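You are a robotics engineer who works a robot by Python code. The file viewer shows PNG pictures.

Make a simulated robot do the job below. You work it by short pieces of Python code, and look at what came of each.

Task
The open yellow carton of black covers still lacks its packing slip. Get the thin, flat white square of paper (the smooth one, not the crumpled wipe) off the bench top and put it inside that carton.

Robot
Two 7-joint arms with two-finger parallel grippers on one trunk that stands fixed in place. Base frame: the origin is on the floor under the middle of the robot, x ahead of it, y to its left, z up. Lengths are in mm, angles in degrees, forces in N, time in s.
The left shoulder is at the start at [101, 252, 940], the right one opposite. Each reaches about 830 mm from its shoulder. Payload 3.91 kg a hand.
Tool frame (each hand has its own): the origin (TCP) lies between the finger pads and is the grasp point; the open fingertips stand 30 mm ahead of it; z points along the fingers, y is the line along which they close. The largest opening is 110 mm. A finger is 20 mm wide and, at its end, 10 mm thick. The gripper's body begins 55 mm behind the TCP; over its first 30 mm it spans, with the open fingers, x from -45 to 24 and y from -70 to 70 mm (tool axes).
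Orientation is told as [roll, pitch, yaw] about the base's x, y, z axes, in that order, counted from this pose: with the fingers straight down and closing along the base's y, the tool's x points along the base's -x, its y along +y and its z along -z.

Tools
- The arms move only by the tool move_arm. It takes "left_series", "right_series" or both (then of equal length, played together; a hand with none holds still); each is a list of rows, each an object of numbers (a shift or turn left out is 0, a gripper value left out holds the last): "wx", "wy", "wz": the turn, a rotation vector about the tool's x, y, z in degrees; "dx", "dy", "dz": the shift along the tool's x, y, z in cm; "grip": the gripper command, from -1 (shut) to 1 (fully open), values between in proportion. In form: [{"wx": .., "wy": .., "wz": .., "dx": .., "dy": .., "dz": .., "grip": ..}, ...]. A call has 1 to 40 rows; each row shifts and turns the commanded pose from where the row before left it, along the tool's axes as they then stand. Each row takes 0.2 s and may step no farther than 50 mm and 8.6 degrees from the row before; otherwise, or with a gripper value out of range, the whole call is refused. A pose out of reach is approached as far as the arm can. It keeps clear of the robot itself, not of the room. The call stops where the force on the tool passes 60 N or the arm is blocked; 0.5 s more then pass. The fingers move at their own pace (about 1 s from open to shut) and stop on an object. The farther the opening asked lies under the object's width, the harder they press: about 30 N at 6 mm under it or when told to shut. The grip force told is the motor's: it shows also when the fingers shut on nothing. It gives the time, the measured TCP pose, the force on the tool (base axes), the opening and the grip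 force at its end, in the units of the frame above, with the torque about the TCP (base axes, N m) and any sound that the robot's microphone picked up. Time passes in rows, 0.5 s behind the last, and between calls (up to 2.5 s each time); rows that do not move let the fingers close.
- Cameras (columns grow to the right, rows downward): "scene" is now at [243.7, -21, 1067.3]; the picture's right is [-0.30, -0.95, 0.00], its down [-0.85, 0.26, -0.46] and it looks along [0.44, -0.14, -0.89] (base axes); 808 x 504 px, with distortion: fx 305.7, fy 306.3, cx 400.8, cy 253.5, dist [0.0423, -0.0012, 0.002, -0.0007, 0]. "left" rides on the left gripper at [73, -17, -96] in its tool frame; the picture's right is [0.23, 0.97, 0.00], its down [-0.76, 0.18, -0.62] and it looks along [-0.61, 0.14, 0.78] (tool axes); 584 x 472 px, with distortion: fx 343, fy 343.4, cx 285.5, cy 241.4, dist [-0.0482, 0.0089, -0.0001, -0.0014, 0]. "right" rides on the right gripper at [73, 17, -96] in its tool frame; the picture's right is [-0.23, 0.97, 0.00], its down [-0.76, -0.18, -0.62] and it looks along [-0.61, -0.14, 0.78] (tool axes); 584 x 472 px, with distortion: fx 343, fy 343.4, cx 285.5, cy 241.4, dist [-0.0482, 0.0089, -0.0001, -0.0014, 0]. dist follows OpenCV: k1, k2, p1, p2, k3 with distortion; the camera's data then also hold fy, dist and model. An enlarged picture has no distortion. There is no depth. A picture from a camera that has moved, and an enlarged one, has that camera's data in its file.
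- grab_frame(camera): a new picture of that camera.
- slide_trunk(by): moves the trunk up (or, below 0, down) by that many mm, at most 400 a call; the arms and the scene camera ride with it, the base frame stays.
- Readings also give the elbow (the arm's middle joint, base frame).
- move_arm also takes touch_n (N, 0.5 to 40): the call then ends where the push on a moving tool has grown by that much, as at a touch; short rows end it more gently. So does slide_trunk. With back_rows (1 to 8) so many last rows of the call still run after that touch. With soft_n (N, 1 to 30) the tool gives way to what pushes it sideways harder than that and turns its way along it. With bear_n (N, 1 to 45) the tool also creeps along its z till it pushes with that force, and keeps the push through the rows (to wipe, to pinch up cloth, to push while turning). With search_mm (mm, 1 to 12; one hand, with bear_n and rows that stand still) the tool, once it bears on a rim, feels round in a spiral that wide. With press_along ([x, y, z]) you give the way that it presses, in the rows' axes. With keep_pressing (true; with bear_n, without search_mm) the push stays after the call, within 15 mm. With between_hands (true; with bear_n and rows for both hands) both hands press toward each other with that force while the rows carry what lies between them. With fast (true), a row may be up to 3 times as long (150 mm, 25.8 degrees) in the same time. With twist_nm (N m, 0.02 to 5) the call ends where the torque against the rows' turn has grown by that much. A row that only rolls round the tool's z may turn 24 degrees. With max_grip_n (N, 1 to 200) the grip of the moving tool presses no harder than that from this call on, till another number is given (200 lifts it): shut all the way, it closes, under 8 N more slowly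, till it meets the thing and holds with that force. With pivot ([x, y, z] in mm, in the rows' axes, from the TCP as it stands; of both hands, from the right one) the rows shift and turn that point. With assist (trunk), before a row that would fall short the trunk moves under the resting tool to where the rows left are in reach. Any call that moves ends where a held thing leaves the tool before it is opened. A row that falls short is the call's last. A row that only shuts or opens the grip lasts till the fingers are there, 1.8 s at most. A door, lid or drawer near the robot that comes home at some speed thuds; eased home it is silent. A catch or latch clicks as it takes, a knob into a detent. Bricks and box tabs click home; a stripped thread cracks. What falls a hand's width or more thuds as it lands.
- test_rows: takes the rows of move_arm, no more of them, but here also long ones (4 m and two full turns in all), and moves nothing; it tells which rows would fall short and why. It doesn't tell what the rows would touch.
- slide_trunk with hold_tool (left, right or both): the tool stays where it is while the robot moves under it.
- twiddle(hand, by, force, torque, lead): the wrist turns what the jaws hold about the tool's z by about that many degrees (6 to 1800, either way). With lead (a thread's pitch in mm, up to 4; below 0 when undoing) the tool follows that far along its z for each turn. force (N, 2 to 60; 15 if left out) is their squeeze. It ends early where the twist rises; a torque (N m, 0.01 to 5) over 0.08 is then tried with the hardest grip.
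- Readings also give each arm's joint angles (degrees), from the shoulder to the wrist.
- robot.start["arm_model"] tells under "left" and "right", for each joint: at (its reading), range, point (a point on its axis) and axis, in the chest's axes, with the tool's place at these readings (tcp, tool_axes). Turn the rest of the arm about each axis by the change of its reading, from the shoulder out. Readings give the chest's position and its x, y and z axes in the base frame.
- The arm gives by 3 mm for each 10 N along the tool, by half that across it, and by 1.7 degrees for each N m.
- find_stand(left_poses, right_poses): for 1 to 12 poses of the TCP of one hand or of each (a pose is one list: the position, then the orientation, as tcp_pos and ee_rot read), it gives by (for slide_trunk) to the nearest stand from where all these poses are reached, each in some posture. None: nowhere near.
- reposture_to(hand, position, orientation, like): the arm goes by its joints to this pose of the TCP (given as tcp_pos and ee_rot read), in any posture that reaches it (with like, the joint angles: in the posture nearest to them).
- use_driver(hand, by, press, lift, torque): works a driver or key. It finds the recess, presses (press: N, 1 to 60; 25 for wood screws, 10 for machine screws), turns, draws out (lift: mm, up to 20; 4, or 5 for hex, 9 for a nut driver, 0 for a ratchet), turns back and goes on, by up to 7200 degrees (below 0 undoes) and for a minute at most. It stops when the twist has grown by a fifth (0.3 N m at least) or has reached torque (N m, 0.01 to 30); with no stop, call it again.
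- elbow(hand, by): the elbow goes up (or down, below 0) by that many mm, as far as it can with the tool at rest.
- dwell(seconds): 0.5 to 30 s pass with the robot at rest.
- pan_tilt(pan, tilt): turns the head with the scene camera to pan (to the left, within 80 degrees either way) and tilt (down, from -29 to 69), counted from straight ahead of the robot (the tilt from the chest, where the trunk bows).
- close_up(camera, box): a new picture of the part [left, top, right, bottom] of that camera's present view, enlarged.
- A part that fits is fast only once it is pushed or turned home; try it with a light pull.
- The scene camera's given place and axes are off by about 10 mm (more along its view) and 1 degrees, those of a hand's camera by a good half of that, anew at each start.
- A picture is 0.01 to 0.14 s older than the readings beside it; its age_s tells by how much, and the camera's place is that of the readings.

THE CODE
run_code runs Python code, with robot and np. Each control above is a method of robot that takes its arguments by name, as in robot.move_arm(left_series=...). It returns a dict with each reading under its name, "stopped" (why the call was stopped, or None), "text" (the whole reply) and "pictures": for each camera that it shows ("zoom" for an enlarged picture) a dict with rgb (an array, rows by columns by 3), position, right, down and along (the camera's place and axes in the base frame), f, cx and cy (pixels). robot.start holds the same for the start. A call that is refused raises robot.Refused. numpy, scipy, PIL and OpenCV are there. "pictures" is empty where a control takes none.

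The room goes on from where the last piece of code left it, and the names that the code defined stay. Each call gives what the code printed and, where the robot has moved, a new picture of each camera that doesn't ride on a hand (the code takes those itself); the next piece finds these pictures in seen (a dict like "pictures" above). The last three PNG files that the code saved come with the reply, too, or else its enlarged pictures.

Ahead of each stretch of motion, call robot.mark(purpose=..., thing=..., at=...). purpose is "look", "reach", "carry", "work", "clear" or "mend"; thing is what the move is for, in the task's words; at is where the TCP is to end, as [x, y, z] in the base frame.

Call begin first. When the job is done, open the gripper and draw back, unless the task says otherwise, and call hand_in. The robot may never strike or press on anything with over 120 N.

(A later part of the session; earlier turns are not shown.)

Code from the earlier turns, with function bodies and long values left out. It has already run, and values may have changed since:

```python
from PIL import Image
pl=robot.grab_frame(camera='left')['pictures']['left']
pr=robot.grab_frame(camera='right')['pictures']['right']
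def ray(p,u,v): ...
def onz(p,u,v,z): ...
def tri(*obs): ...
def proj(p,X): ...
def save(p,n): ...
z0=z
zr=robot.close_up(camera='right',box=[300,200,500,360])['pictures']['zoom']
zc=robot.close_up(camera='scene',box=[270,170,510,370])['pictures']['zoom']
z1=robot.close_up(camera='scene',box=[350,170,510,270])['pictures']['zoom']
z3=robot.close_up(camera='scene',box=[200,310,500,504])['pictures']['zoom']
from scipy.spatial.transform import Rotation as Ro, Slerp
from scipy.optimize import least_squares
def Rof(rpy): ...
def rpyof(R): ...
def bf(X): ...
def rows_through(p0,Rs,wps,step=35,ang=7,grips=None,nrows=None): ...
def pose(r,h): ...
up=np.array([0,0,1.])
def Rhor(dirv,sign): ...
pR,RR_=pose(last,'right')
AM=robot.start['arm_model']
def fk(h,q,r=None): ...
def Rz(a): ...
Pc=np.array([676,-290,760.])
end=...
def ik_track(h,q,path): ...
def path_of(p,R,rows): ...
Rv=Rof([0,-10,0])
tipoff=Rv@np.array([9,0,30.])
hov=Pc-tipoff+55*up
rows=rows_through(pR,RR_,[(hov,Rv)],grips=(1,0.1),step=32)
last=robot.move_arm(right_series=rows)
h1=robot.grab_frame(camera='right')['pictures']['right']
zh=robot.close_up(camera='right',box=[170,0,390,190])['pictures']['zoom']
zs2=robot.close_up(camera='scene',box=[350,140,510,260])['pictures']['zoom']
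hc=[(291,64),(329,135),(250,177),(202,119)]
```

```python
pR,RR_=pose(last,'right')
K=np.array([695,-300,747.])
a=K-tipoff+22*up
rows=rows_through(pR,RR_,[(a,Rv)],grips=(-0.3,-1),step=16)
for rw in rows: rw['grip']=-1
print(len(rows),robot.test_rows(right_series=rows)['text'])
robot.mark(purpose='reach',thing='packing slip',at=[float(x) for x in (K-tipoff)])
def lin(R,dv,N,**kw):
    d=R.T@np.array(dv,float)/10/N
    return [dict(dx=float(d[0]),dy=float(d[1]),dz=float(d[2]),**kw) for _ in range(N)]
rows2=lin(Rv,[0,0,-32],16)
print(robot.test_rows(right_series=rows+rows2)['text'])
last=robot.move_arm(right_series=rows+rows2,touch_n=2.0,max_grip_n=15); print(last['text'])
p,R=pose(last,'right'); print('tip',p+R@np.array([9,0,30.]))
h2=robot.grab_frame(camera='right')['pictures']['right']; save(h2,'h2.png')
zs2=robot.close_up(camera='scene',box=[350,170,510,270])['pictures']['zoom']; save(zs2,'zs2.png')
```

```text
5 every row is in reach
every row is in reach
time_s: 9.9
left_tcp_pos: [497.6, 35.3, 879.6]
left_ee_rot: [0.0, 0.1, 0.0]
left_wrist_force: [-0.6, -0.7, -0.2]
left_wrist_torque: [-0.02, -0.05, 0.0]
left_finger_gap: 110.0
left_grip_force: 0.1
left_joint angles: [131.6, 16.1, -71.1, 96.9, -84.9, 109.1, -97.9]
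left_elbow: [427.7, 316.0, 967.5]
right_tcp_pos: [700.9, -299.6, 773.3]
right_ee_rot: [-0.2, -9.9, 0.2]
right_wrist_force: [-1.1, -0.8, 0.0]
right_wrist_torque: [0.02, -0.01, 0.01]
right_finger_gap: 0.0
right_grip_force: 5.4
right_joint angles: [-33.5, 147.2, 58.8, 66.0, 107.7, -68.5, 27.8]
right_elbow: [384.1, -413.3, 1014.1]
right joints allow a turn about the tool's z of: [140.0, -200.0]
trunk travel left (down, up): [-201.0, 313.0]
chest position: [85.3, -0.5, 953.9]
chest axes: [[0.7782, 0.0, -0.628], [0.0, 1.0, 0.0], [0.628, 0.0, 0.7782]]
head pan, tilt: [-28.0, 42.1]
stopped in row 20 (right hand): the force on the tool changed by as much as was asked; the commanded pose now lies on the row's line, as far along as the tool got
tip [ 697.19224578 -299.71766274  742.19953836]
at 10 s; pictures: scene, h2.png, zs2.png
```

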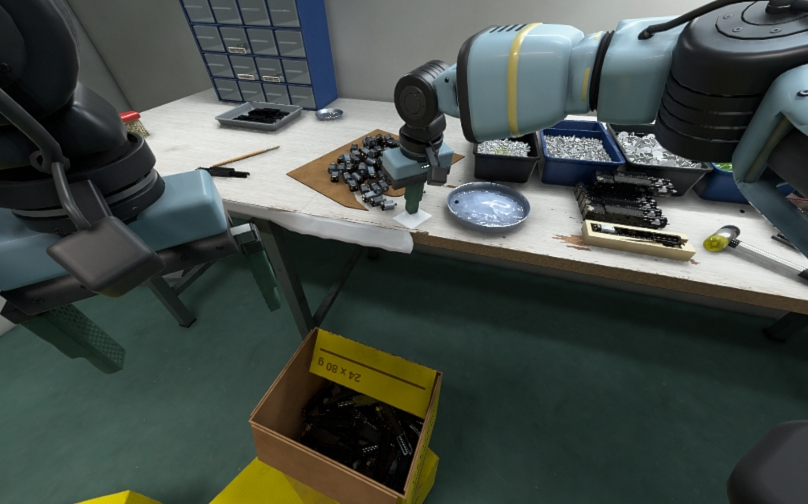

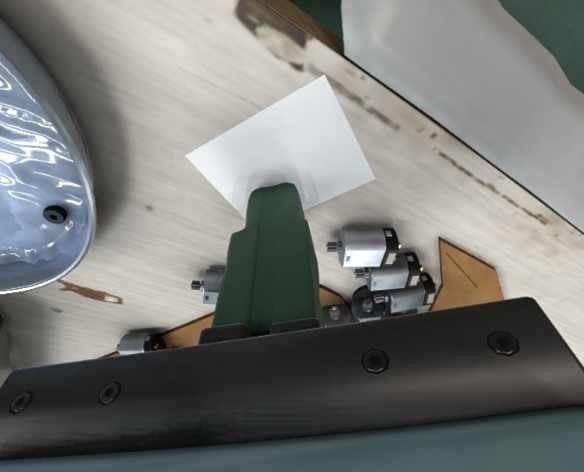

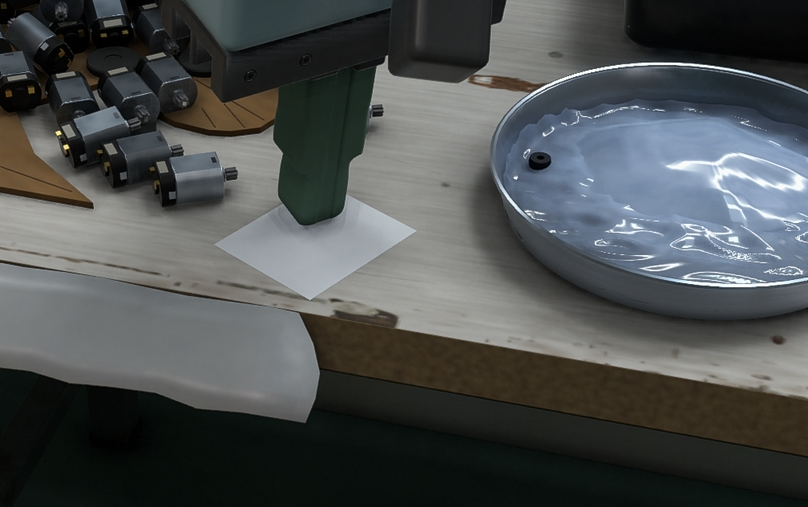

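```python
ZB=742.
zh2=robot.close_up(camera='right',box=[170,0,440,230])['pictures']['zoom']; save(zh2,'zh2.png')
print(tri((h1,291,64),(h2,325,74)),tri((h1,329,135),(h2,375,178)),tri((h1,202,119),(h2,186,155)))
C1=np.array([onz(zh,*uv,ZB) for uv in [(315,166),(412,343),(219,444),(99,302)]]);print(C1.round(1),C1.mean(0))
C2=np.array([onz(h2,*uv,ZB) for uv in [(325,74),(375,178),(186,155)]]);print(C2.round(1))
E1=np.array([onz(zh,*uv,ZB) for uv in [(127,0),(340,139),(583,303)]]);print(E1.round(1))
E2=np.array([onz(h2,*uv,ZB) for uv in [(268,0),(343,56),(460,147),(583,247)]]);print(E2.round(1))
O=E2[1].copy(); e=E1[2]-E1[0]; e/=np.linalg.norm(e); n=np.array([e[1],-e[0],0]); print(O,e,n)
print('paper',bf(C1),bf(C2),'edge',bf(E1),bf(E2))
p,R=pose(last,'right'); tip=p+R@np.array([9,0,30.]); print('tip',bf(tip))
for h in (20,25,30):
    P=np.array([onz(h1,*uv,ZB+h) for uv in [(68,10),(105,55),(132,105),(144,155),(130,195),(90,220),(40,223)]])
    f=least_squares(lambda q:np.linalg.norm(P[:,:2]-q[:2],axis=1)-q[2],[630,-420,70]); print(h,f.x,bf(np.r_[f.x[:2],ZB]),np.abs(f.fun).max())
print('rubber', tri((h1,111,162),(h2,55,213),(zs2,540,160)))
print('dish base',bf([onz(z1,*uv,ZB) for uv in [(510,225),(545,265),(620,303),(720,317)]]), bf([onz(z1,*uv,ZB) for uv in [(310,298),(215,243),(322,180),(417,229)]]))
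```

```text
(array([ 666.8, -276.3,  729.2]), [0.7, 0.7]) (array([ 706.8, -262.7,  744.3]), [0.7, 0.7]) (array([ 673.3, -328.8,  753.1]), [0.2, 0.2])
[[ 661.2 -276.3  742. ]
 [ 708.4 -261.7  742. ]
 [ 726.2 -318.1  742. ]
 [ 678.8 -333.1  742. ]] [ 693.65675629 -297.29891206  742.        ]
[[ 661.9 -277.4  742. ]
 [ 709.3 -262.8  742. ]
 [ 679.7 -333.9  742. ]]
[[ 624.4 -303.8  742. ]
 [ 657.3 -270.1  742. ]
 [ 708.  -219.5  742. ]]
[[ 637.7 -290.1  742. ]
 [ 657.7 -271.1  742. ]
 [ 701.9 -229.1  742. ]
 [ 786.1 -149.2  742. ]]
[ 657.67335793 -271.05076634  742.        ] [0.70404973 0.71015067 0.        ] [ 0.71015067 -0.70404973  0.        ]
paper [[ -1.2   6.2   0. ]
 [ 42.3  29.4   0. ]
 [ 14.8  81.8   0. ]
 [-29.2  58.7   0. ]] [[ -1.5   7.5   0. ]
 [ 42.2  30.8   0. ]
 [-29.1  59.9   0. ]] edge [[-46.7  -0.6   0. ]
 [  0.4  -1.    0. ]
 [ 72.   -0.6   0. ]] [[-27.6  -0.8   0. ]
 [  0.    0.    0. ]
 [ 60.9   1.8   0. ]
 [176.9   5.4   0. ]]
tip [ 7.5 48.2  0.2]
20 [ 640.18753676 -431.41912216   77.21655427] [-126.2  100.5    0. ] 1.0450144671321482
25 [ 638.69752584 -426.55376448   74.89634596] [-123.8   96.     0. ] 1.0136137525036446
30 [ 637.2075156  -421.68840638   72.57613713] [-121.4   91.5    0. ] 0.9822130479200126
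rubber (array([ 688.6, -399.9,  747.8]), [3.1, 2.1, 5.1])
dish base [[ -68.5   75.3    0. ]
 [ -86.1   52.6    0. ]
 [-116.6   36.9    0. ]
 [-153.    39.1    0. ]] [[ -4.9   6.5   0. ]
 [ 40.   29.8   0. ]
 [ 11.4  84.9   0. ]
 [-33.7  61.9   0. ]]
at 10 s; pictures: zh2.png
```

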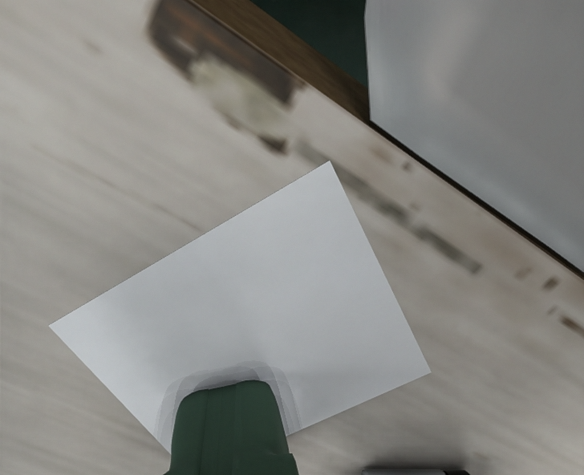

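```python
pR,RR_=pose(last,'right'); tip0=tip.copy()
goal=pR-46*e-37*n
robot.mark(purpose='work',thing='packing slip',at=[float(x) for x in goal])
pa=[float(x) for x in Rv.T@np.array([0,0,-1.])]
rows=[dict(dx=0.),dict(dx=0.)]+lin(Rv,-24*e-16*n,6)
last=robot.move_arm(right_series=rows,bear_n=3,press_along=pa,keep_pressing=True); print(last['text'])
p,R=pose(last,'right'); tip=p+R@np.array([9,0,30.]); print('tip',bf(tip))
h3=robot.grab_frame(camera='right')['pictures']['right']; save(h3,'h3.png')
zs2=robot.close_up(camera='scene',box=[350,170,510,270])['pictures']['zoom']; save(zs2,'zs2.png')
```

```text
time_s: 11.8
left_tcp_pos: [497.5, 35.4, 879.7]
left_ee_rot: [0.0, 0.1, 0.0]
left_wrist_force: [0.3, 0.1, 0.3]
left_wrist_torque: [0.0, -0.03, 0.0]
left_finger_gap: 110.0
left_grip_force: 0.0
left_joint angles: [131.6, 16.1, -71.1, 96.8, -84.9, 109.1, -97.9]
left_elbow: [427.7, 316.0, 967.5]
right_tcp_pos: [673.0, -306.6, 772.3]
right_ee_rot: [-0.2, -10.3, 0.3]
right_wrist_force: [0.0, 0.8, 2.2]
right_still pressing with: 3
right_wrist_torque: [0.02, 0.0, 0.0]
right_finger_gap: 0.0
right_grip_force: 6.0
right_joint angles: [-30.4, 142.2, 57.1, 75.9, 105.5, -66.9, 32.4]
right_elbow: [367.2, -434.1, 1023.2]
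right joints allow a turn about the tool's z of: [140.0, -200.0]
trunk travel left (down, up): [-201.0, 313.0]
chest position: [85.2, -0.5, 954.0]
chest axes: [[0.7783, 0.0, -0.6278], [-0.0001, 1.0, 0.0], [0.6278, 0.0, 0.7783]]
head pan, tilt: [-28.0, 42.1]
tip [-17.   33.5  -0.8]
at 12 s; pictures: scene, h3.png, zs2.png
```

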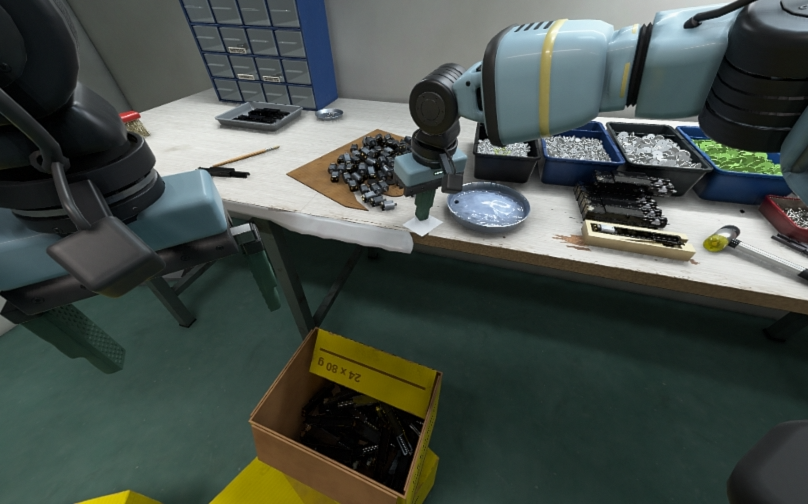

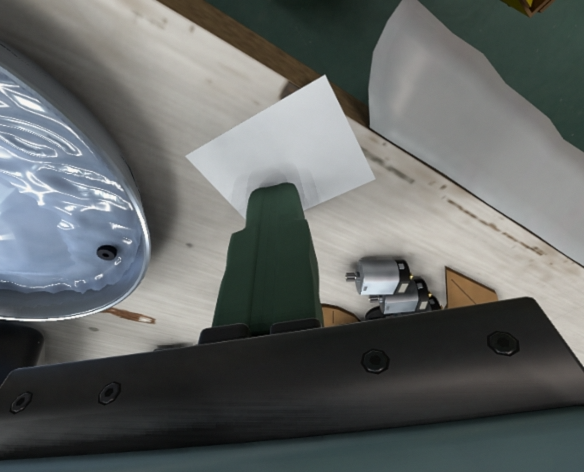

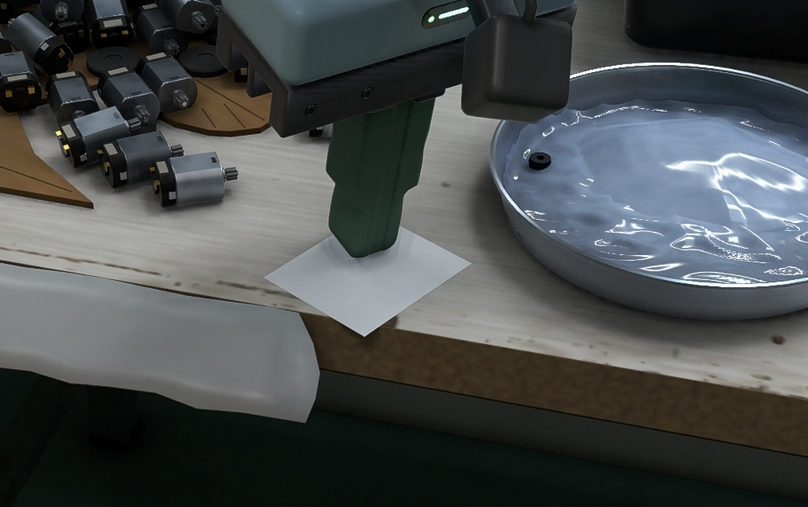

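```python
rows=lin(Rv,-21.5*e-22*n,6)
last=robot.move_arm(right_series=rows,bear_n=3,press_along=pa,keep_pressing=True); print(last['text'])
p,R=pose(last,'right'); tip=p+R@np.array([9,0,30.]); print('tip',bf(tip))
h4=robot.grab_frame(camera='right')['pictures']['right']; save(h4,'h4.png')
zs4=robot.close_up(camera='scene',box=[350,170,510,270])['pictures']['zoom']; save(zs4,'zs4.png')
```

```text
time_s: 13.4
left_tcp_pos: [497.5, 35.4, 879.7]
left_ee_rot: [0.0, 0.1, 0.0]
left_wrist_force: [-0.4, -0.3, 0.3]
left_wrist_torque: [0.0, 0.03, -0.04]
left_finger_gap: 110.0
left_grip_force: 0.0
left_joint angles: [131.6, 16.1, -71.1, 96.8, -84.9, 109.1, -97.9]
left_elbow: [427.7, 316.0, 967.5]
right_tcp_pos: [644.0, -307.3, 771.8]
right_ee_rot: [-0.2, -10.3, 0.3]
right_wrist_force: [0.0, 0.5, 3.9]
right_still pressing with: 3
right_wrist_torque: [-0.01, 0.01, 0.02]
right_finger_gap: 0.0
right_grip_force: 5.6
right_joint angles: [-27.3, 138.0, 55.4, 85.3, 103.1, -66.0, 37.3]
right_elbow: [351.6, -454.4, 1034.6]
right joints allow a turn about the tool's z of: [140.0, -210.0]
trunk travel left (down, up): [-201.0, 313.0]
chest position: [85.2, -0.5, 954.0]
chest axes: [[0.7784, 0.0, -0.6278], [0.0, 1.0, 0.0], [0.6278, 0.0001, 0.7784]]
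head pan, tilt: [-28.0, 42.1]
tip [-37.9  13.4  -1.3]
at 13 s; pictures: scene, h4.png, zs4.png
```

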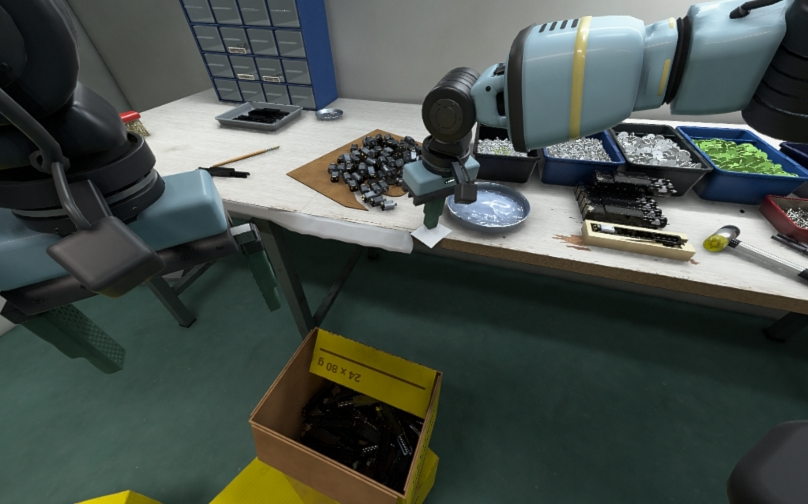

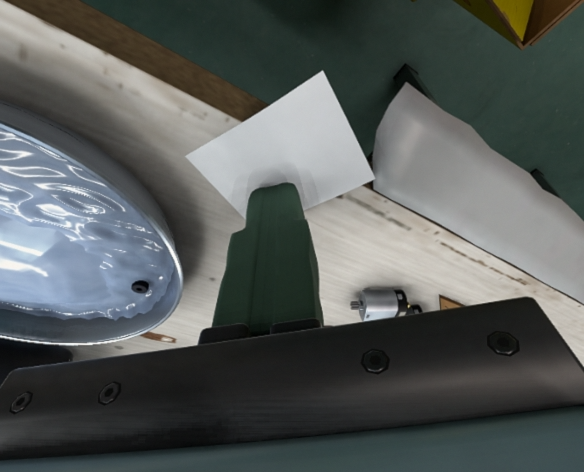

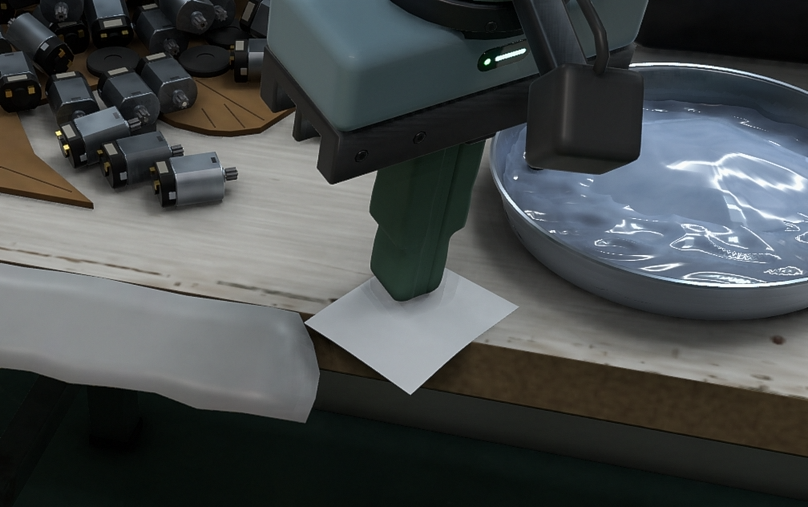

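```python
zh4=robot.close_up(camera='right',box=[170,30,440,250])['pictures']['zoom']; save(zh4,'zh4.png')
ZB=741.5
C4=np.array([onz(h4,*uv,ZB) for uv in [(323,70),(375,179),(186,156)]]);print(C4.round(1),bf(C4),'mid',bf((C4[1]+C4[2])/2))
print('edge',bf([onz(h4,*uv,ZB) for uv in [(60,28),(240,120),(376,191),(480,247)]]))
print('scene',bf([onz(zs4,*uv,ZB) for uv in [(411,395),(304,323),(519,307)]]))
A_,B_,D_=C4
hd=-22; dL=Rz(hd)@n; Rg=Rhor(dL,-1)
ab=(B_-A_)/np.linalg.norm(B_-A_)
q=A_+13*ab                        # where the fingers' centre line crosses the slip's near side
s=(-7.5-bf(q)[1])/(dL@n); tipG=q+s*dL; G=tipG-30*dL; G[2]=742.5
print('depth',s,'tipG',bf(tipG),'G',G)
pL,RL=pose(last,'left'); pR,RR_=pose(last,'right')
pre=G-50*dL
rowsL=rows_through(pL,RL,[(pre-45*dL+8*up,Rg),(pre,Rg)],grips=(1,-0.3),ang=6.5)
N=len(rowsL)
Rpark=np.array([590,-420,865.])
rowsR=rows_through(pR,RR_,[(pR+25*up,Rv),(pR+np.array([-8,-20,70]),Rv),(Rpark,Rv)],nrows=12,step=20)
rowsR=rowsR+[dict(dx=0.)]*(N-len(rowsR))
print(N,robot.test_rows(left_series=rowsL,right_series=rowsR)['text'])
print(robot.test_rows(left_series=rowsL+lin(Rg,50*dL,5),right_series=rowsR+[dict(dx=0.)]*5)['text'])
for (qq,er,el),(p,Rr),(p2,_) in zip(ik_track('left',last['left_joint angles'],path_of(pL,RL,rowsL)),path_of(pL,RL,rowsL),path_of(pR,RR_,rowsR)): print(p.round(),bf(p+30*Rr[:,2]),qq.round(),round(er,1),el.round(),p2.round())
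```

```text
[[ 601.1 -284.4  741.5]
 [ 650.  -269.4  741.5]
 [ 620.6 -340.   741.5]] [[-49.3 -30.8  -0.5]
 [ -4.2  -6.6  -0.5]
 [-75.1  22.2  -0.5]] mid [-39.7   7.8  -0.5]
edge [[-122.    -1.5   -0.5]
 [ -64.1   -1.6   -0.5]
 [   0.7   -1.9   -0.5]
 [  76.2   -2.1   -0.5]]
scene [[-53.2 -34.8  -0.5]
 [ -6.5  -6.5  -0.5]
 [-81.   26.   -0.5]]
depth 18.442944099786676 tipG [-44.7  -7.5  -0.5] G [ 609.00554076 -269.94358611  742.5       ]
19 every row is in reach
every row is in reach
[498.  35. 875.] [ 103.7 -327.9  102.6] [130.  18. -70.  99. -86. 107. -97.] 0.0 [426. 326. 959.] [ 644. -307.  780.]
[498.  32. 865.] [ 100.8 -323.    92.9] [127.  20. -69. 102. -88. 102. -96.] 0.0 [423. 340. 944.] [ 644. -307.  797.]
[500.  27. 855.] [  96.8 -316.1   83.8] [125.  22. -68. 105. -90.  97. -96.] 0.0 [419. 352. 929.] [ 643. -311.  815.]
[502.  20. 846.] [  92.  -307.3   75.3] [122.  24. -67. 107. -92.  92. -95.] 0.0 [415. 361. 913.] [ 640. -319.  832.]
[505.  12. 837.] [  86.4 -296.8   67.4] [118.  25. -66. 109. -95.  87. -94.] 0.0 [411. 368. 897.] [ 636. -328.  842.]
[508.   1. 828.] [  80.  -284.6   60. ] [115.  26. -65. 110. -98.  81. -94.] 0.0 [406. 372. 880.] [ 631. -338.  848.]
[512. -11. 819.] [  73.  -271.1   53.2] [ 112.   26.  -64.  111. -102.   76.  -93.] 0.0 [401. 374. 862.] [ 626. -350.  854.]
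[516. -25. 811.] [  65.5 -256.3   46.9] [ 108.   26.  -64.  111. -105.   70.  -93.] 0.0 [396. 373. 844.] [ 619. -364.  858.]
[521. -40. 803.] [  57.6 -240.3   41.1] [ 105.   25.  -63.  111. -109.   65.  -92.] 0.0 [391. 370. 825.] [ 611. -379.  862.]
[527. -56. 796.] [  49.3 -223.4   35.7] [ 101.   24.  -63.  110. -113.   59.  -92.] 0.0 [385. 363. 806.] [ 602. -397.  864.]
[532. -73. 788.] [  40.8 -205.7   30.7] [  97.   22.  -62.  109. -117.   53.  -92.] 0.0 [379. 354. 787.] [ 594. -412.  865.]
[539. -91. 781.] [  32.  -187.3   26.1] [  94.   20.  -62.  107. -121.   47.  -92.] 0.1 [372. 342. 768.] [ 590. -420.  865.]
[ 545. -110.  774.] [  23.2 -168.3   21.9] [  90.   18.  -61.  104. -124.   41.  -93.] 0.1 [363. 327. 749.] [ 590. -420.  865.]
[ 552. -129.  768.] [  14.3 -148.9   18. ] [  87.   14.  -61.  100. -127.   34.  -95.] 0.1 [355. 309. 732.] [ 590. -420.  865.]
[ 559. -149.  761.] [   5.5 -129.3   14.3] [  84.   11.  -60.   96. -128.   27.  -98.] 0.0 [347. 289. 719.] [ 590. -420.  865.]
[ 566. -168.  755.] [  -3.1 -109.6   10.8] [  83.    8.  -61.   90. -126.   19. -102.] 0.0 [342. 269. 711.] [ 590. -420.  865.]
[ 574. -189.  749.] [-11.9 -89.2   6.8] [  84.    5.  -64.   84. -122.   11. -105.] 0.1 [346. 251. 714.] [ 590. -420.  865.]
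[ 584. -212.  745.] [-21.2 -66.    2.5] [  88.    1.  -68.   77. -119.    7. -106.] 0.1 [359. 232. 730.] [ 590. -420.  865.]
[ 589. -224.  742.] [-26.  -53.9   0.5] [  90.   -0.  -71.   74. -116.    4. -106.] 0.2 [366. 222. 741.] [ 590. -420.  865.]
at 13 s; pictures: scene, zh4.png
```

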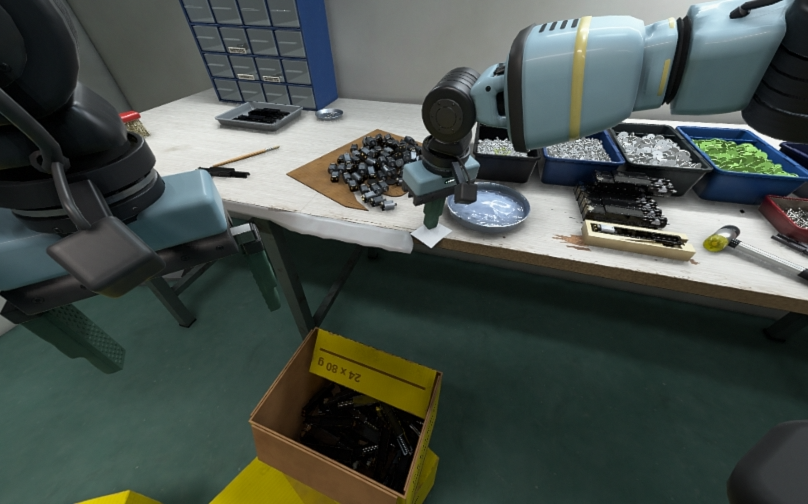

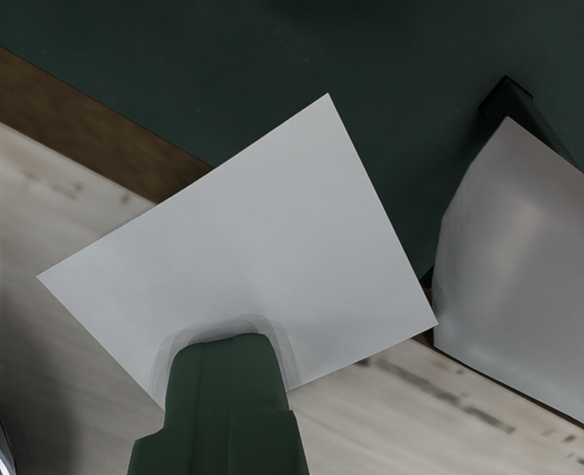

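```python
X,_=tri((h4,407,83),(zs4,307,422)); print('strip corner',bf(X),_)
hd=-27; dL=Rz(hd)@n; Rg=Rhor(dL,-1)
q=A_+14*ab
s=(-9-bf(q)[1])/(dL@n); tipG=q+s*dL; G=tipG-30*dL; G[2]=742.5
pre=G-45*dL
rowsL=rows_through(pL,RL,[(pre-45*dL+8*up,Rg),(pre,Rg)],grips=(1,-0.3),ang=6.5)
N=len(rowsL)
rowsR=rows_through(pR,RR_,[(pR+25*up,Rv),(pR+np.array([-8,-20,70]),Rv),(Rpark,Rv)],nrows=12,step=20)
rowsR=rowsR+[dict(dx=0.)]*(N-len(rowsR))
t=robot.test_rows(left_series=rowsL+lin(Rg,45*dL,5),right_series=rowsR+[dict(dx=0.)]*5)['text']; print(t,s,G)
if t.startswith('every row'):
    robot.mark(purpose='reach',thing='packing slip',at=[float(x) for x in G])
    last=robot.move_arm(left_series=rowsL,right_series=rowsR); print(last['text'])
    l5=robot.grab_frame(camera='left')['pictures']['left']; save(l5,'l5.png')
    h5=robot.grab_frame(camera='right')['pictures']['right']; save(h5,'h5.png')
    zs5=robot.close_up(camera='scene',box=[340,190,500,290])['pictures']['zoom']; save(zs5,'zs5.png')
    print(pre,rpyof(Rg))
```

```text
strip corner [-15.9 -40.2 -16.4] [1.9, 1.9]
every row is in reach 17.059358812042284 [ 610.47166622 -267.98070668  742.5       ]
time_s: 17.6
left_tcp_pos: [597.0, -226.8, 744.7]
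left_ee_rot: [-90.2, 0.0, 18.4]
left_wrist_force: [-1.1, 0.5, 0.4]
left_wrist_torque: [0.02, -0.02, 0.0]
left_finger_gap: 37.8
left_grip_force: 0.0
left_joint angles: [85.3, -4.7, -58.8, 67.9, -78.2, 17.3, -154.2]
left_elbow: [347.3, 197.8, 726.6]
right_tcp_pos: [586.5, -419.1, 864.1]
right_ee_rot: [0.1, -10.0, -0.1]
right_wrist_force: [0.1, -0.1, -0.6]
right_wrist_torque: [0.0, 0.01, 0.0]
right_finger_gap: 0.0
right_grip_force: 6.0
right_joint angles: [-12.2, 121.5, 53.9, 90.0, 104.9, -79.5, 25.6]
right_elbow: [263.9, -522.9, 1050.6]
left joints allow a turn about the tool's z of: [20.0, -360.0]
right joints allow a turn about the tool's z of: [150.0, -190.0]
trunk travel left (down, up): [-201.0, 313.0]
chest position: [85.4, -0.5, 953.9]
chest axes: [[0.7782, 0.0, -0.628], [0.0, 1.0, 0.0], [0.628, 0.0, 0.7782]]
head pan, tilt: [-28.0, 42.1]
[ 596.38140173 -225.24355134  742.5       ] [-90.           0.          18.24717549]
at 18 s; pictures: scene, l5.png, h5.png, zs5.png
```

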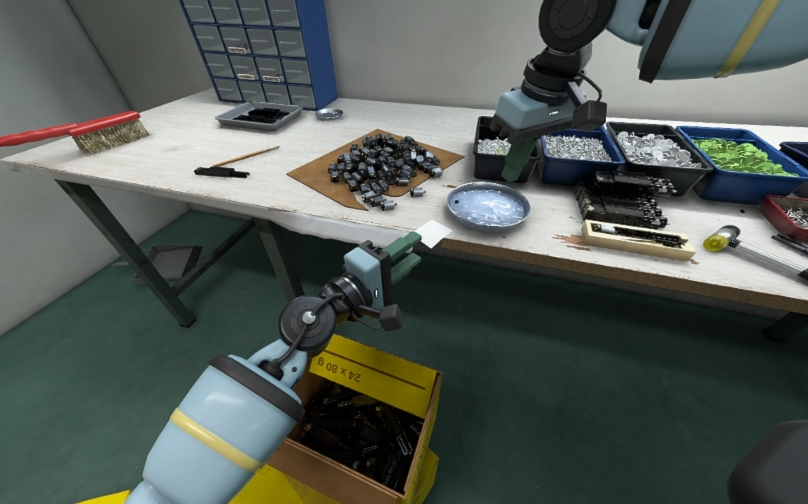

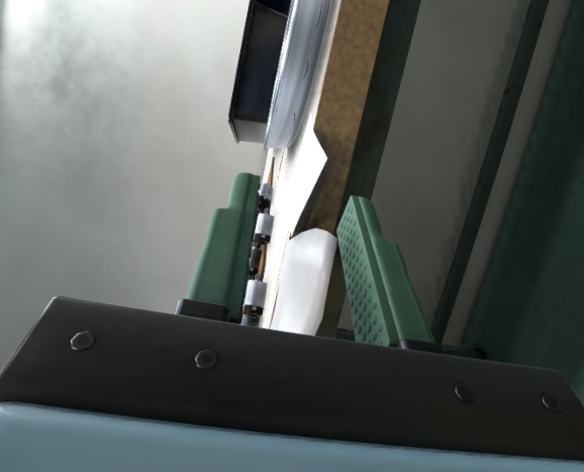

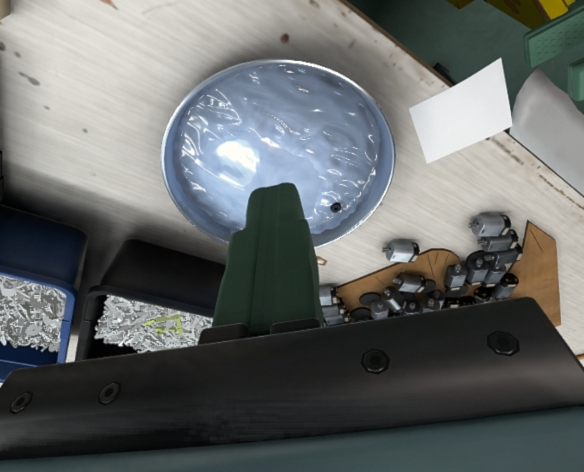

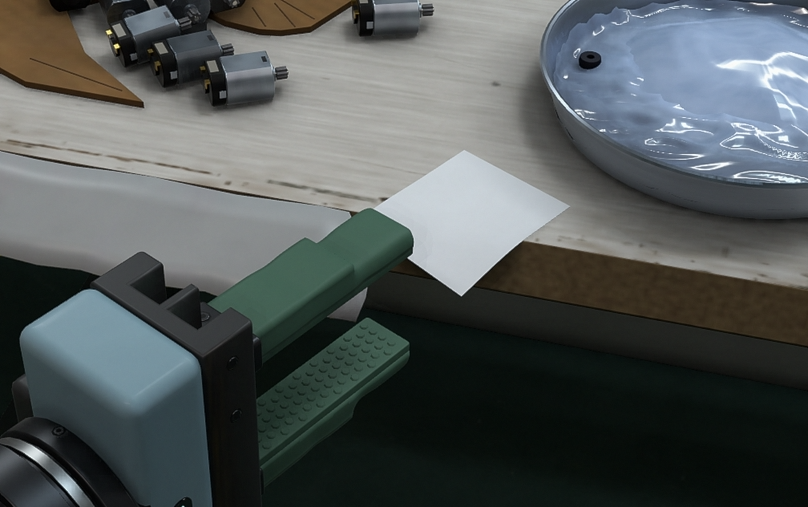

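```python
zl5=robot.close_up(camera='left',box=[220,100,400,260])['pictures']['zoom']; save(zl5,'zl5.png')
zh5=robot.close_up(camera='right',box=[384,0,584,170])['pictures']['zoom']; save(zh5,'zh5.png')
pL,RL=pose(last,'left')
def tl(X): return (RL.T@(np.array(X)-pL)).round(1)
X,er=tri((l5,328,159),(h5,500,57)); print('A',X,er,tl(X),bf(X))
X,er=tri((l5,290,236),(h5,512,125)); print('B',X,er,tl(X),bf(X))
for nm,X in zip('ABD',C4): print(nm,tl(X),proj(l5,X).round(),proj(h5,X).round())
for sx in (-10,10):
    for sy in (-19,19):
        X=pL+RL@np.array([sx,sy,30.]); print(sx,sy,'left',proj(zl5,X).round(),'scene',proj(zs5,X).round(),'right',proj(zh5,X).round())
print('scene A,C,D', [proj(zs5,X).round() for X in (A_,B_,D_)])
```

```text
A [ 607.3 -279.4  726.3] [1.1, 1.1] [ 6.8 18.6 53.1] [-41.4 -29.9 -15.7]
B [ 654.9 -264.9  733.2] [1.7, 1.7] [-42.9  11.7  54.4] [ 2.4 -6.3 -8.8]
A [14.2  3.4 55.9] [299. 137.] [505.  57.]
B [-36.9   3.4  57.2] [275. 223.] [511. 125.]
D [ 13.4   3.6 114.9] [296. 101.] [409. 107.]
-10 -19 left [ 74. 301.] scene [353. 239.] right [549. 239.]
-10 19 left [321. 350.] scene [352. 322.] right [447. 171.]
10 -19 left [ 94. 178.] scene [398. 265.] right [554. 151.]
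10 19 left [362. 235.] scene [394. 348.] right [445.  89.]
scene A,C,D [array([453., 285.]), array([348., 221.]), array([552., 209.])]
at 18 s; pictures: zl5.png, zh5.png
```

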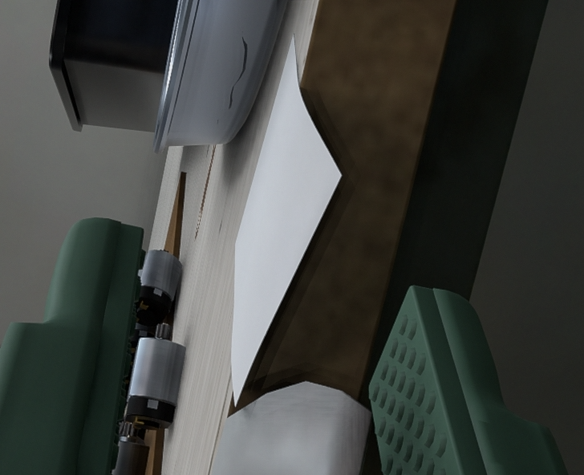

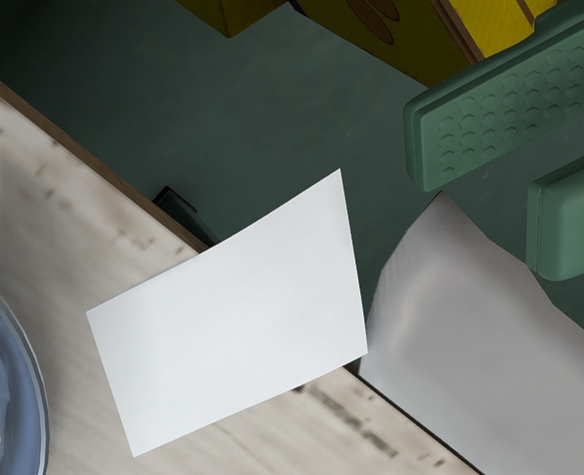

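```python
def shifted(p,obs):
    f=least_squares(lambda t:np.r_[np.concatenate([proj({**p,'position':p['position']+t},X)-np.array(uv) for X,uv in obs]),0.3*t],np.zeros(3))
    print('shift',f.x.round(1),f.fun.round(1)); return {**p,'position':p['position']+f.x}
W=lambda x,y,z: pL+RL@np.array([x,y,z],float)
g=18.9
cl=shifted(zl5,[(W(9,-g,30),(143,226)),(W(9,g,30),(413,286)),(W(-9,g,30),(370,385))])
cr=shifted(zh5,[(W(9,g,30),(420,114)),(W(-9,g,30),(425,192)),(W(9,-g,30),(528,185)),(W(-9,-g,30),(528,268))])
cs=shifted(zs5,[(W(9,g,30),(409,345)),(W(-9,g,30),(366,318)),(W(9,-g,30),(413,253))])
for nm,o in dict(A=[(cl,342,176),(cr,340,169),(cs,461,296)],B=[(cl,235,405),(cr,367,353)],D=[(cl,293,36),(cr,86,312),(cs,570,206)],Cc=[(cl,235,243),(cr,133,457),(cs,464,151)],edgeX=[(cl,302,90),(cr,200,253),(cs,523,241)]).items():
    X,er=tri(*o); print(nm,X,er,'tool',tl(X),'bench',bf(X))
```

```text
shift [ 0.5 -6.4  7.4] [-0.1  1.7 -0.7 -2.4  0.8  0.6  0.2 -1.9  2.2]
shift [  1.7  11.5 -11.8] [ 0.8  2.9 -0.9 -0.4  1.8 -0.2 -1.6 -2.3  0.5  3.5 -3.5]
shift [ 7.8  1.5 -8.1] [-1.7 -3.8  2.6 -0.7 -1.   4.4  2.3  0.4 -2.4]
A [ 599.8 -279.2  736.1] [0.8, 0.6, 1.1] tool [13.9  8.8 50.6] bench [-46.5 -35.4  -5.9]
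B [ 644.2 -264.5  741. ] [0.3, 0.3] tool [-32.9   3.9  50.7] bench [ -4.8 -14.2  -1. ]
D [ 615.9 -334.1  742.4] [2.3, 1.7, 3.1] tool [ 15.9   2.7 107.8] bench [-74.2  14.7   0.4]
Cc [ 661.3 -319.5  742.3] [1.9, 1.3, 2.6] tool [-31.8   2.8 108.2] bench [-31.9  36.7   0.3]
edgeX [ 608.6 -309.2  741.5] [1.9, 1.3, 2.4] tool [15.   3.5 81.8] bench [-61.6  -8.   -0.5]
at 18 s; pictures: none, as the robot has not moved
```

```python
dv=RL@np.array([3,2.5,37.])
robot.mark(purpose='reach',thing='packing slip',at=[float(x) for x in pL+dv])
rows=[dict(dx=.1,dy=.1,dz=.6),dict(dx=.1,dy=.1,dz=.8),dict(dx=.1,dy=.05,dz=.8),dict(dz=.6),dict(dz=.4),dict(dz=.3),dict(dz=.2)]
print(robot.test_rows(left_series=rows)['text'])
last=robot.move_arm(left_series=rows,touch_n=3); print(last['text'])
l6=robot.grab_frame(camera='left')['pictures']['left']
zl6=robot.close_up(camera='left',box=[220,120,400,280])['pictures']['zoom']; save(zl6,'zl6.png')
zh6=robot.close_up(camera='right',box=[384,0,584,170])['pictures']['zoom']; save(zh6,'zh6.png')
zs6=robot.close_up(camera='scene',box=[340,190,500,290])['pictures']['zoom']; save(zs6,'zs6.png')
```

```text
every row is in reach
time_s: 19.7
left_tcp_pos: [606.0, -261.8, 742.0]
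left_ee_rot: [-90.2, -0.1, 18.4]
left_wrist_force: [-0.4, -0.3, 0.2]
left_wrist_torque: [0.01, 0.04, 0.01]
left_finger_gap: 37.8
left_grip_force: 0.0
left_joint angles: [85.5, -13.3, -54.0, 56.9, -75.3, 20.2, -164.0]
left_elbow: [344.8, 150.9, 735.8]
right_tcp_pos: [586.6, -419.0, 864.1]
right_ee_rot: [0.1, -10.0, -0.1]
right_wrist_force: [0.5, 0.4, -0.6]
right_wrist_torque: [-0.01, -0.02, -0.03]
right_finger_gap: 0.0
right_grip_force: 5.9
right_joint angles: [-12.2, 121.5, 53.9, 90.0, 105.0, -79.5, 25.6]
right_elbow: [263.9, -522.9, 1050.6]
left joints allow a turn about the tool's z of: [10.0, -360.0]
trunk travel left (down, up): [-201.0, 313.0]
chest position: [85.4, -0.5, 953.9]
chest axes: [[0.7782, 0.0, -0.628], [0.0, 1.0, 0.0], [0.628, 0.0, 0.7782]]
head pan, tilt: [-28.0, 42.1]
at 20 s; pictures: scene, zl6.png, zh6.png, zs6.png
```

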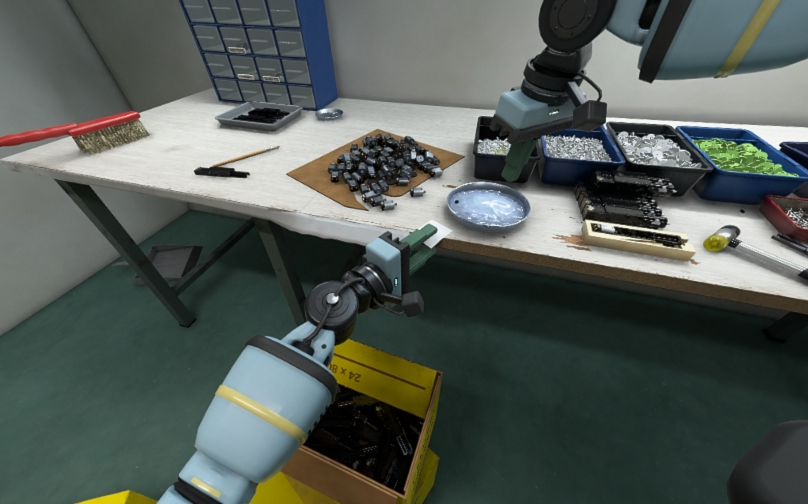

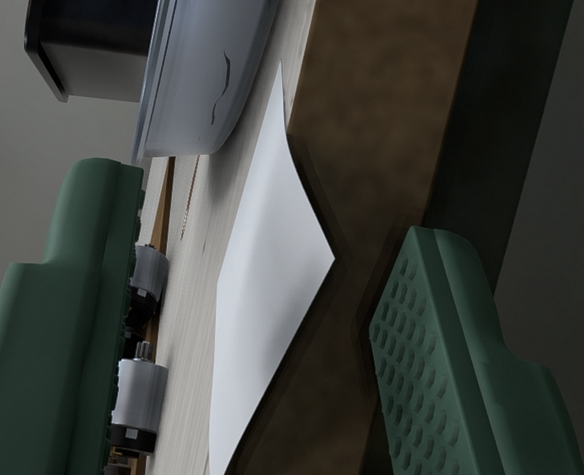

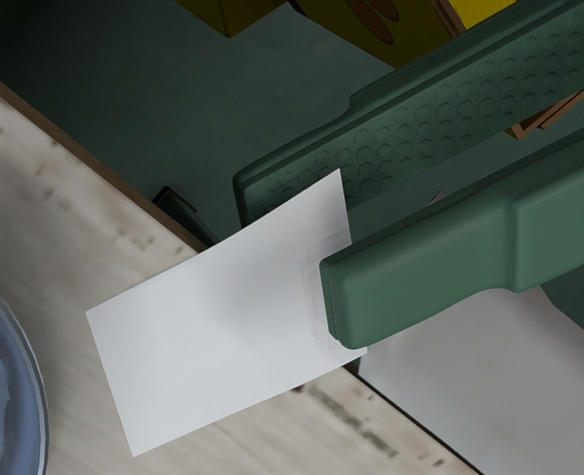

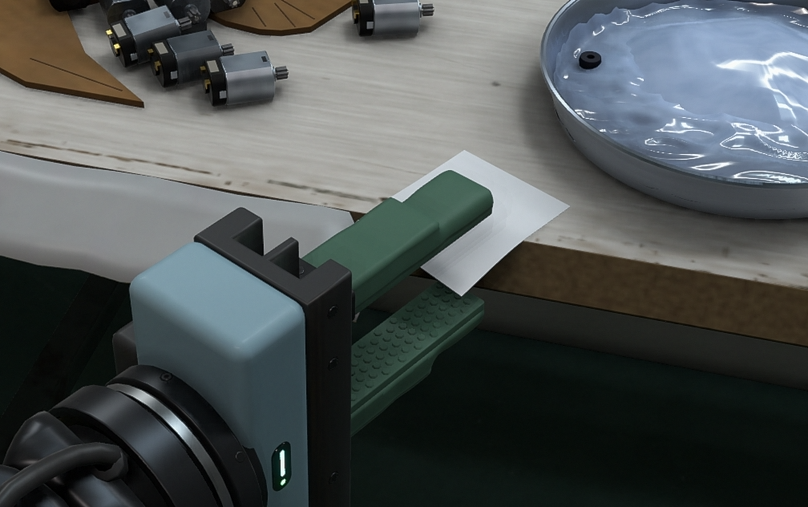

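```python
last=robot.move_arm(left_series=[dict(grip=-1)]); print(last['text'])
zl7=robot.close_up(camera='left',box=[200,100,400,280])['pictures']['zoom']; save(zl7,'zl7.png')
zh7=robot.close_up(camera='right',box=[384,0,584,170])['pictures']['zoom']; save(zh7,'zh7.png')
# depth of the pile in the carton, from the first pictures
Image.fromarray(pl['rgb'][0:200,100:340]).resize((960,800),Image.LANCZOS).point(lambda v:int(255*(v/255)**0.5)).save('plc.png')
```

```text
time_s: 20.4
left_tcp_pos: [606.2, -261.9, 741.6]
left_ee_rot: [-90.2, -0.1, 18.4]
left_wrist_force: [-0.4, -0.4, 0.8]
left_mean force: [0.25, 0.35, -0.04]
left_wrist_torque: [-0.02, -0.01, -0.01]
left_finger_gap: 1.7
left_grip_force: 30.4
left_joint angles: [85.4, -13.3, -53.9, 56.8, -75.2, 20.3, -164.2]
left_elbow: [343.6, 153.1, 736.6]
right_tcp_pos: [586.6, -419.0, 864.1]
right_ee_rot: [0.1, -10.0, -0.1]
right_wrist_force: [1.0, 0.4, 0.5]
right_mean force: [0.01, 0.14, -0.02]
right_wrist_torque: [0.03, 0.0, -0.01]
right_finger_gap: 0.0
right_grip_force: 6.1
right_joint angles: [-12.2, 121.5, 53.9, 90.0, 105.0, -79.5, 25.6]
right_elbow: [263.9, -522.9, 1050.6]
left joints allow a turn about the tool's z of: [10.0, -360.0]
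trunk travel left (down, up): [-201.0, 313.0]
chest position: [85.4, -0.5, 953.9]
chest axes: [[0.7782, 0.0, -0.6281], [0.0, 1.0, 0.0], [0.6281, 0.0, 0.7782]]
head pan, tilt: [-28.0, 42.1]
at 20 s; pictures: scene, zl7.png, zh7.png, plc.png
```

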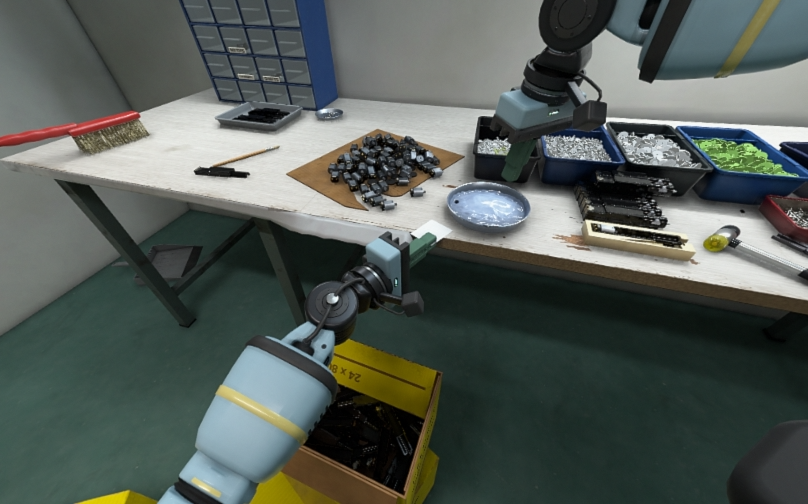

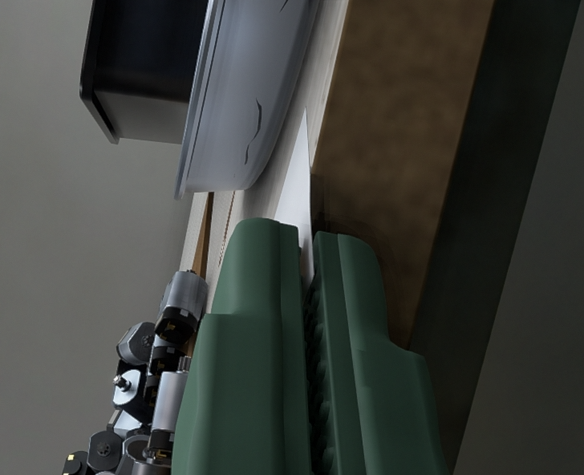

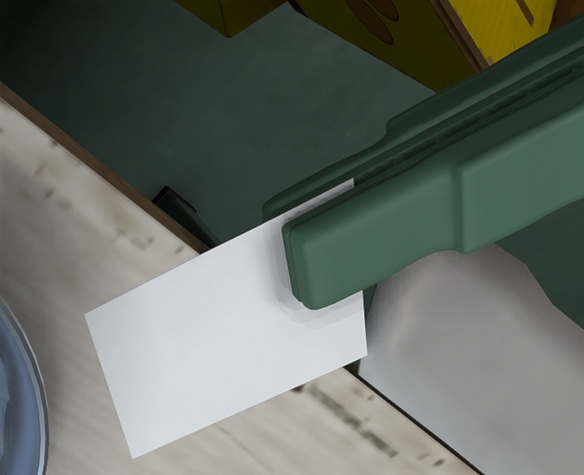

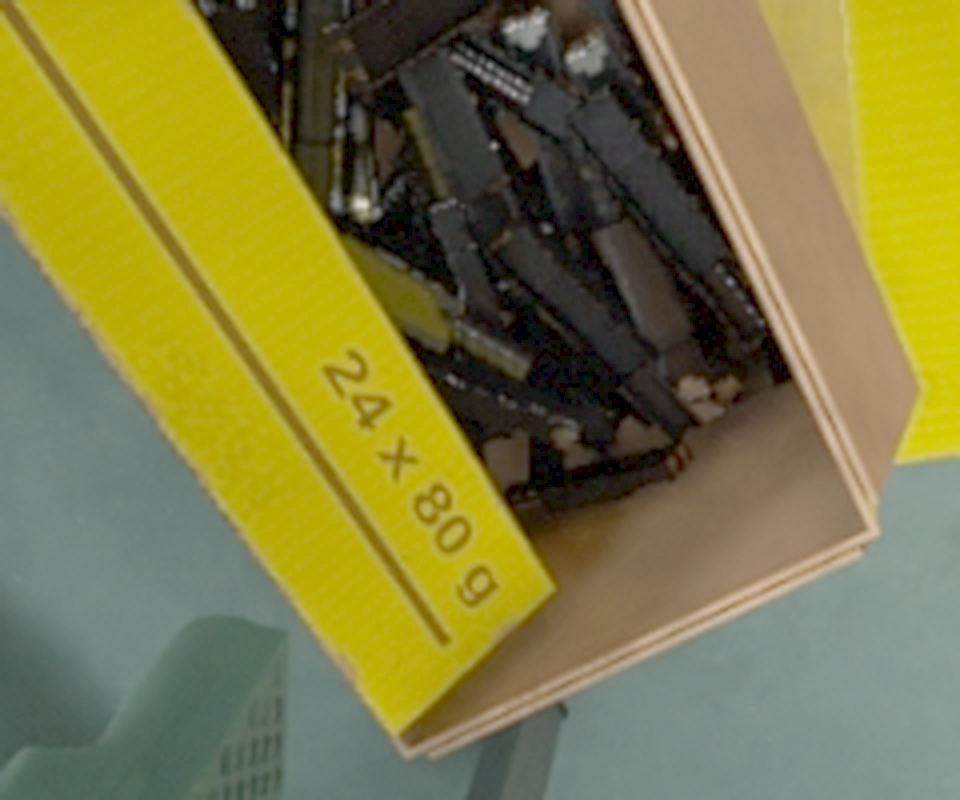

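```python
offL=RL.T@(cl['position']-zl5['position']); print(offL)
plc={**pl,'position':pl['position']+Rof([0,0,0])@offL}
so=np.array([7.8,1.5,-8.1])
z3c={**z3,'position':z3['position']+so}; zcc={**zc,'position':zc['position']+so*0.5}
print('far-left',tri((plc,202,188),(z3c,308,47),(zcc,322,42),(pr,530,187)))
print('near-left',tri((plc,319.5,133),(z3c,135,292),(zcc,172,214)))
print('far-right',tri((pr,419,77),(z3c,649,169),(zcc,620,191)))
print('flap l',tri((plc,238.3,147.5),(z3c,293,165),(zcc,302,143)))
print('flap r',tri((pr,450,42),(z3c,601,291),(zcc,557,284)))
print('pile1',tri((plc,231.3,7),(z3c,456,402)),tri((plc,246.8,13.8),(z3c,418,410)))
print('pile2',tri((plc,221,20),(z3c,455,368)),tri((plc,270,115),(z3c,277,270)))
for Z in (480,490): print(np.array([onz(z3c,*uv,Z) for uv in [(308,47),(649,169),(549,497),(135,292)]]).round())
```

```text
[ 1.52243372 -7.42002642  6.28938234]
far-left (array([724.9, -62.3, 491.4]), [7.1, 2.4, 6.2, 1.5])
near-left (array([589.2,  96.7, 492.8]), [2.5, 3.8, 3.3])
far-right (array([ 496.3, -257.4,  506.1]), [6.1, 6.6, 2.3])
flap l (array([671.6, -19.1, 420. ]), [5.6, 4.2, 5.6])
flap r (array([ 464.1, -196.3,  442.8]), [18.3, 11.8, 7.1])
pile1 (array([494.6, -78.6, 220.5]), [3.9, 3.9]) (array([495.1, -46.1, 257.5]), [3.6, 3.6])
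pile2 (array([516.9, -90.3, 233.7]), [1.4, 1.4]) (array([650.5,  28.1, 288.8]), [3.9, 3.9])
[[ 731.  -64.  480.]
 [ 499. -264.  480.]
 [ 358.  -99.  480.]
 [ 592.   99.  480.]]
[[ 724.  -64.  490.]
 [ 496. -261.  490.]
 [ 357.  -98.  490.]
 [ 586.   96.  490.]]
at 20 s; pictures: none, as the robot has not moved
```

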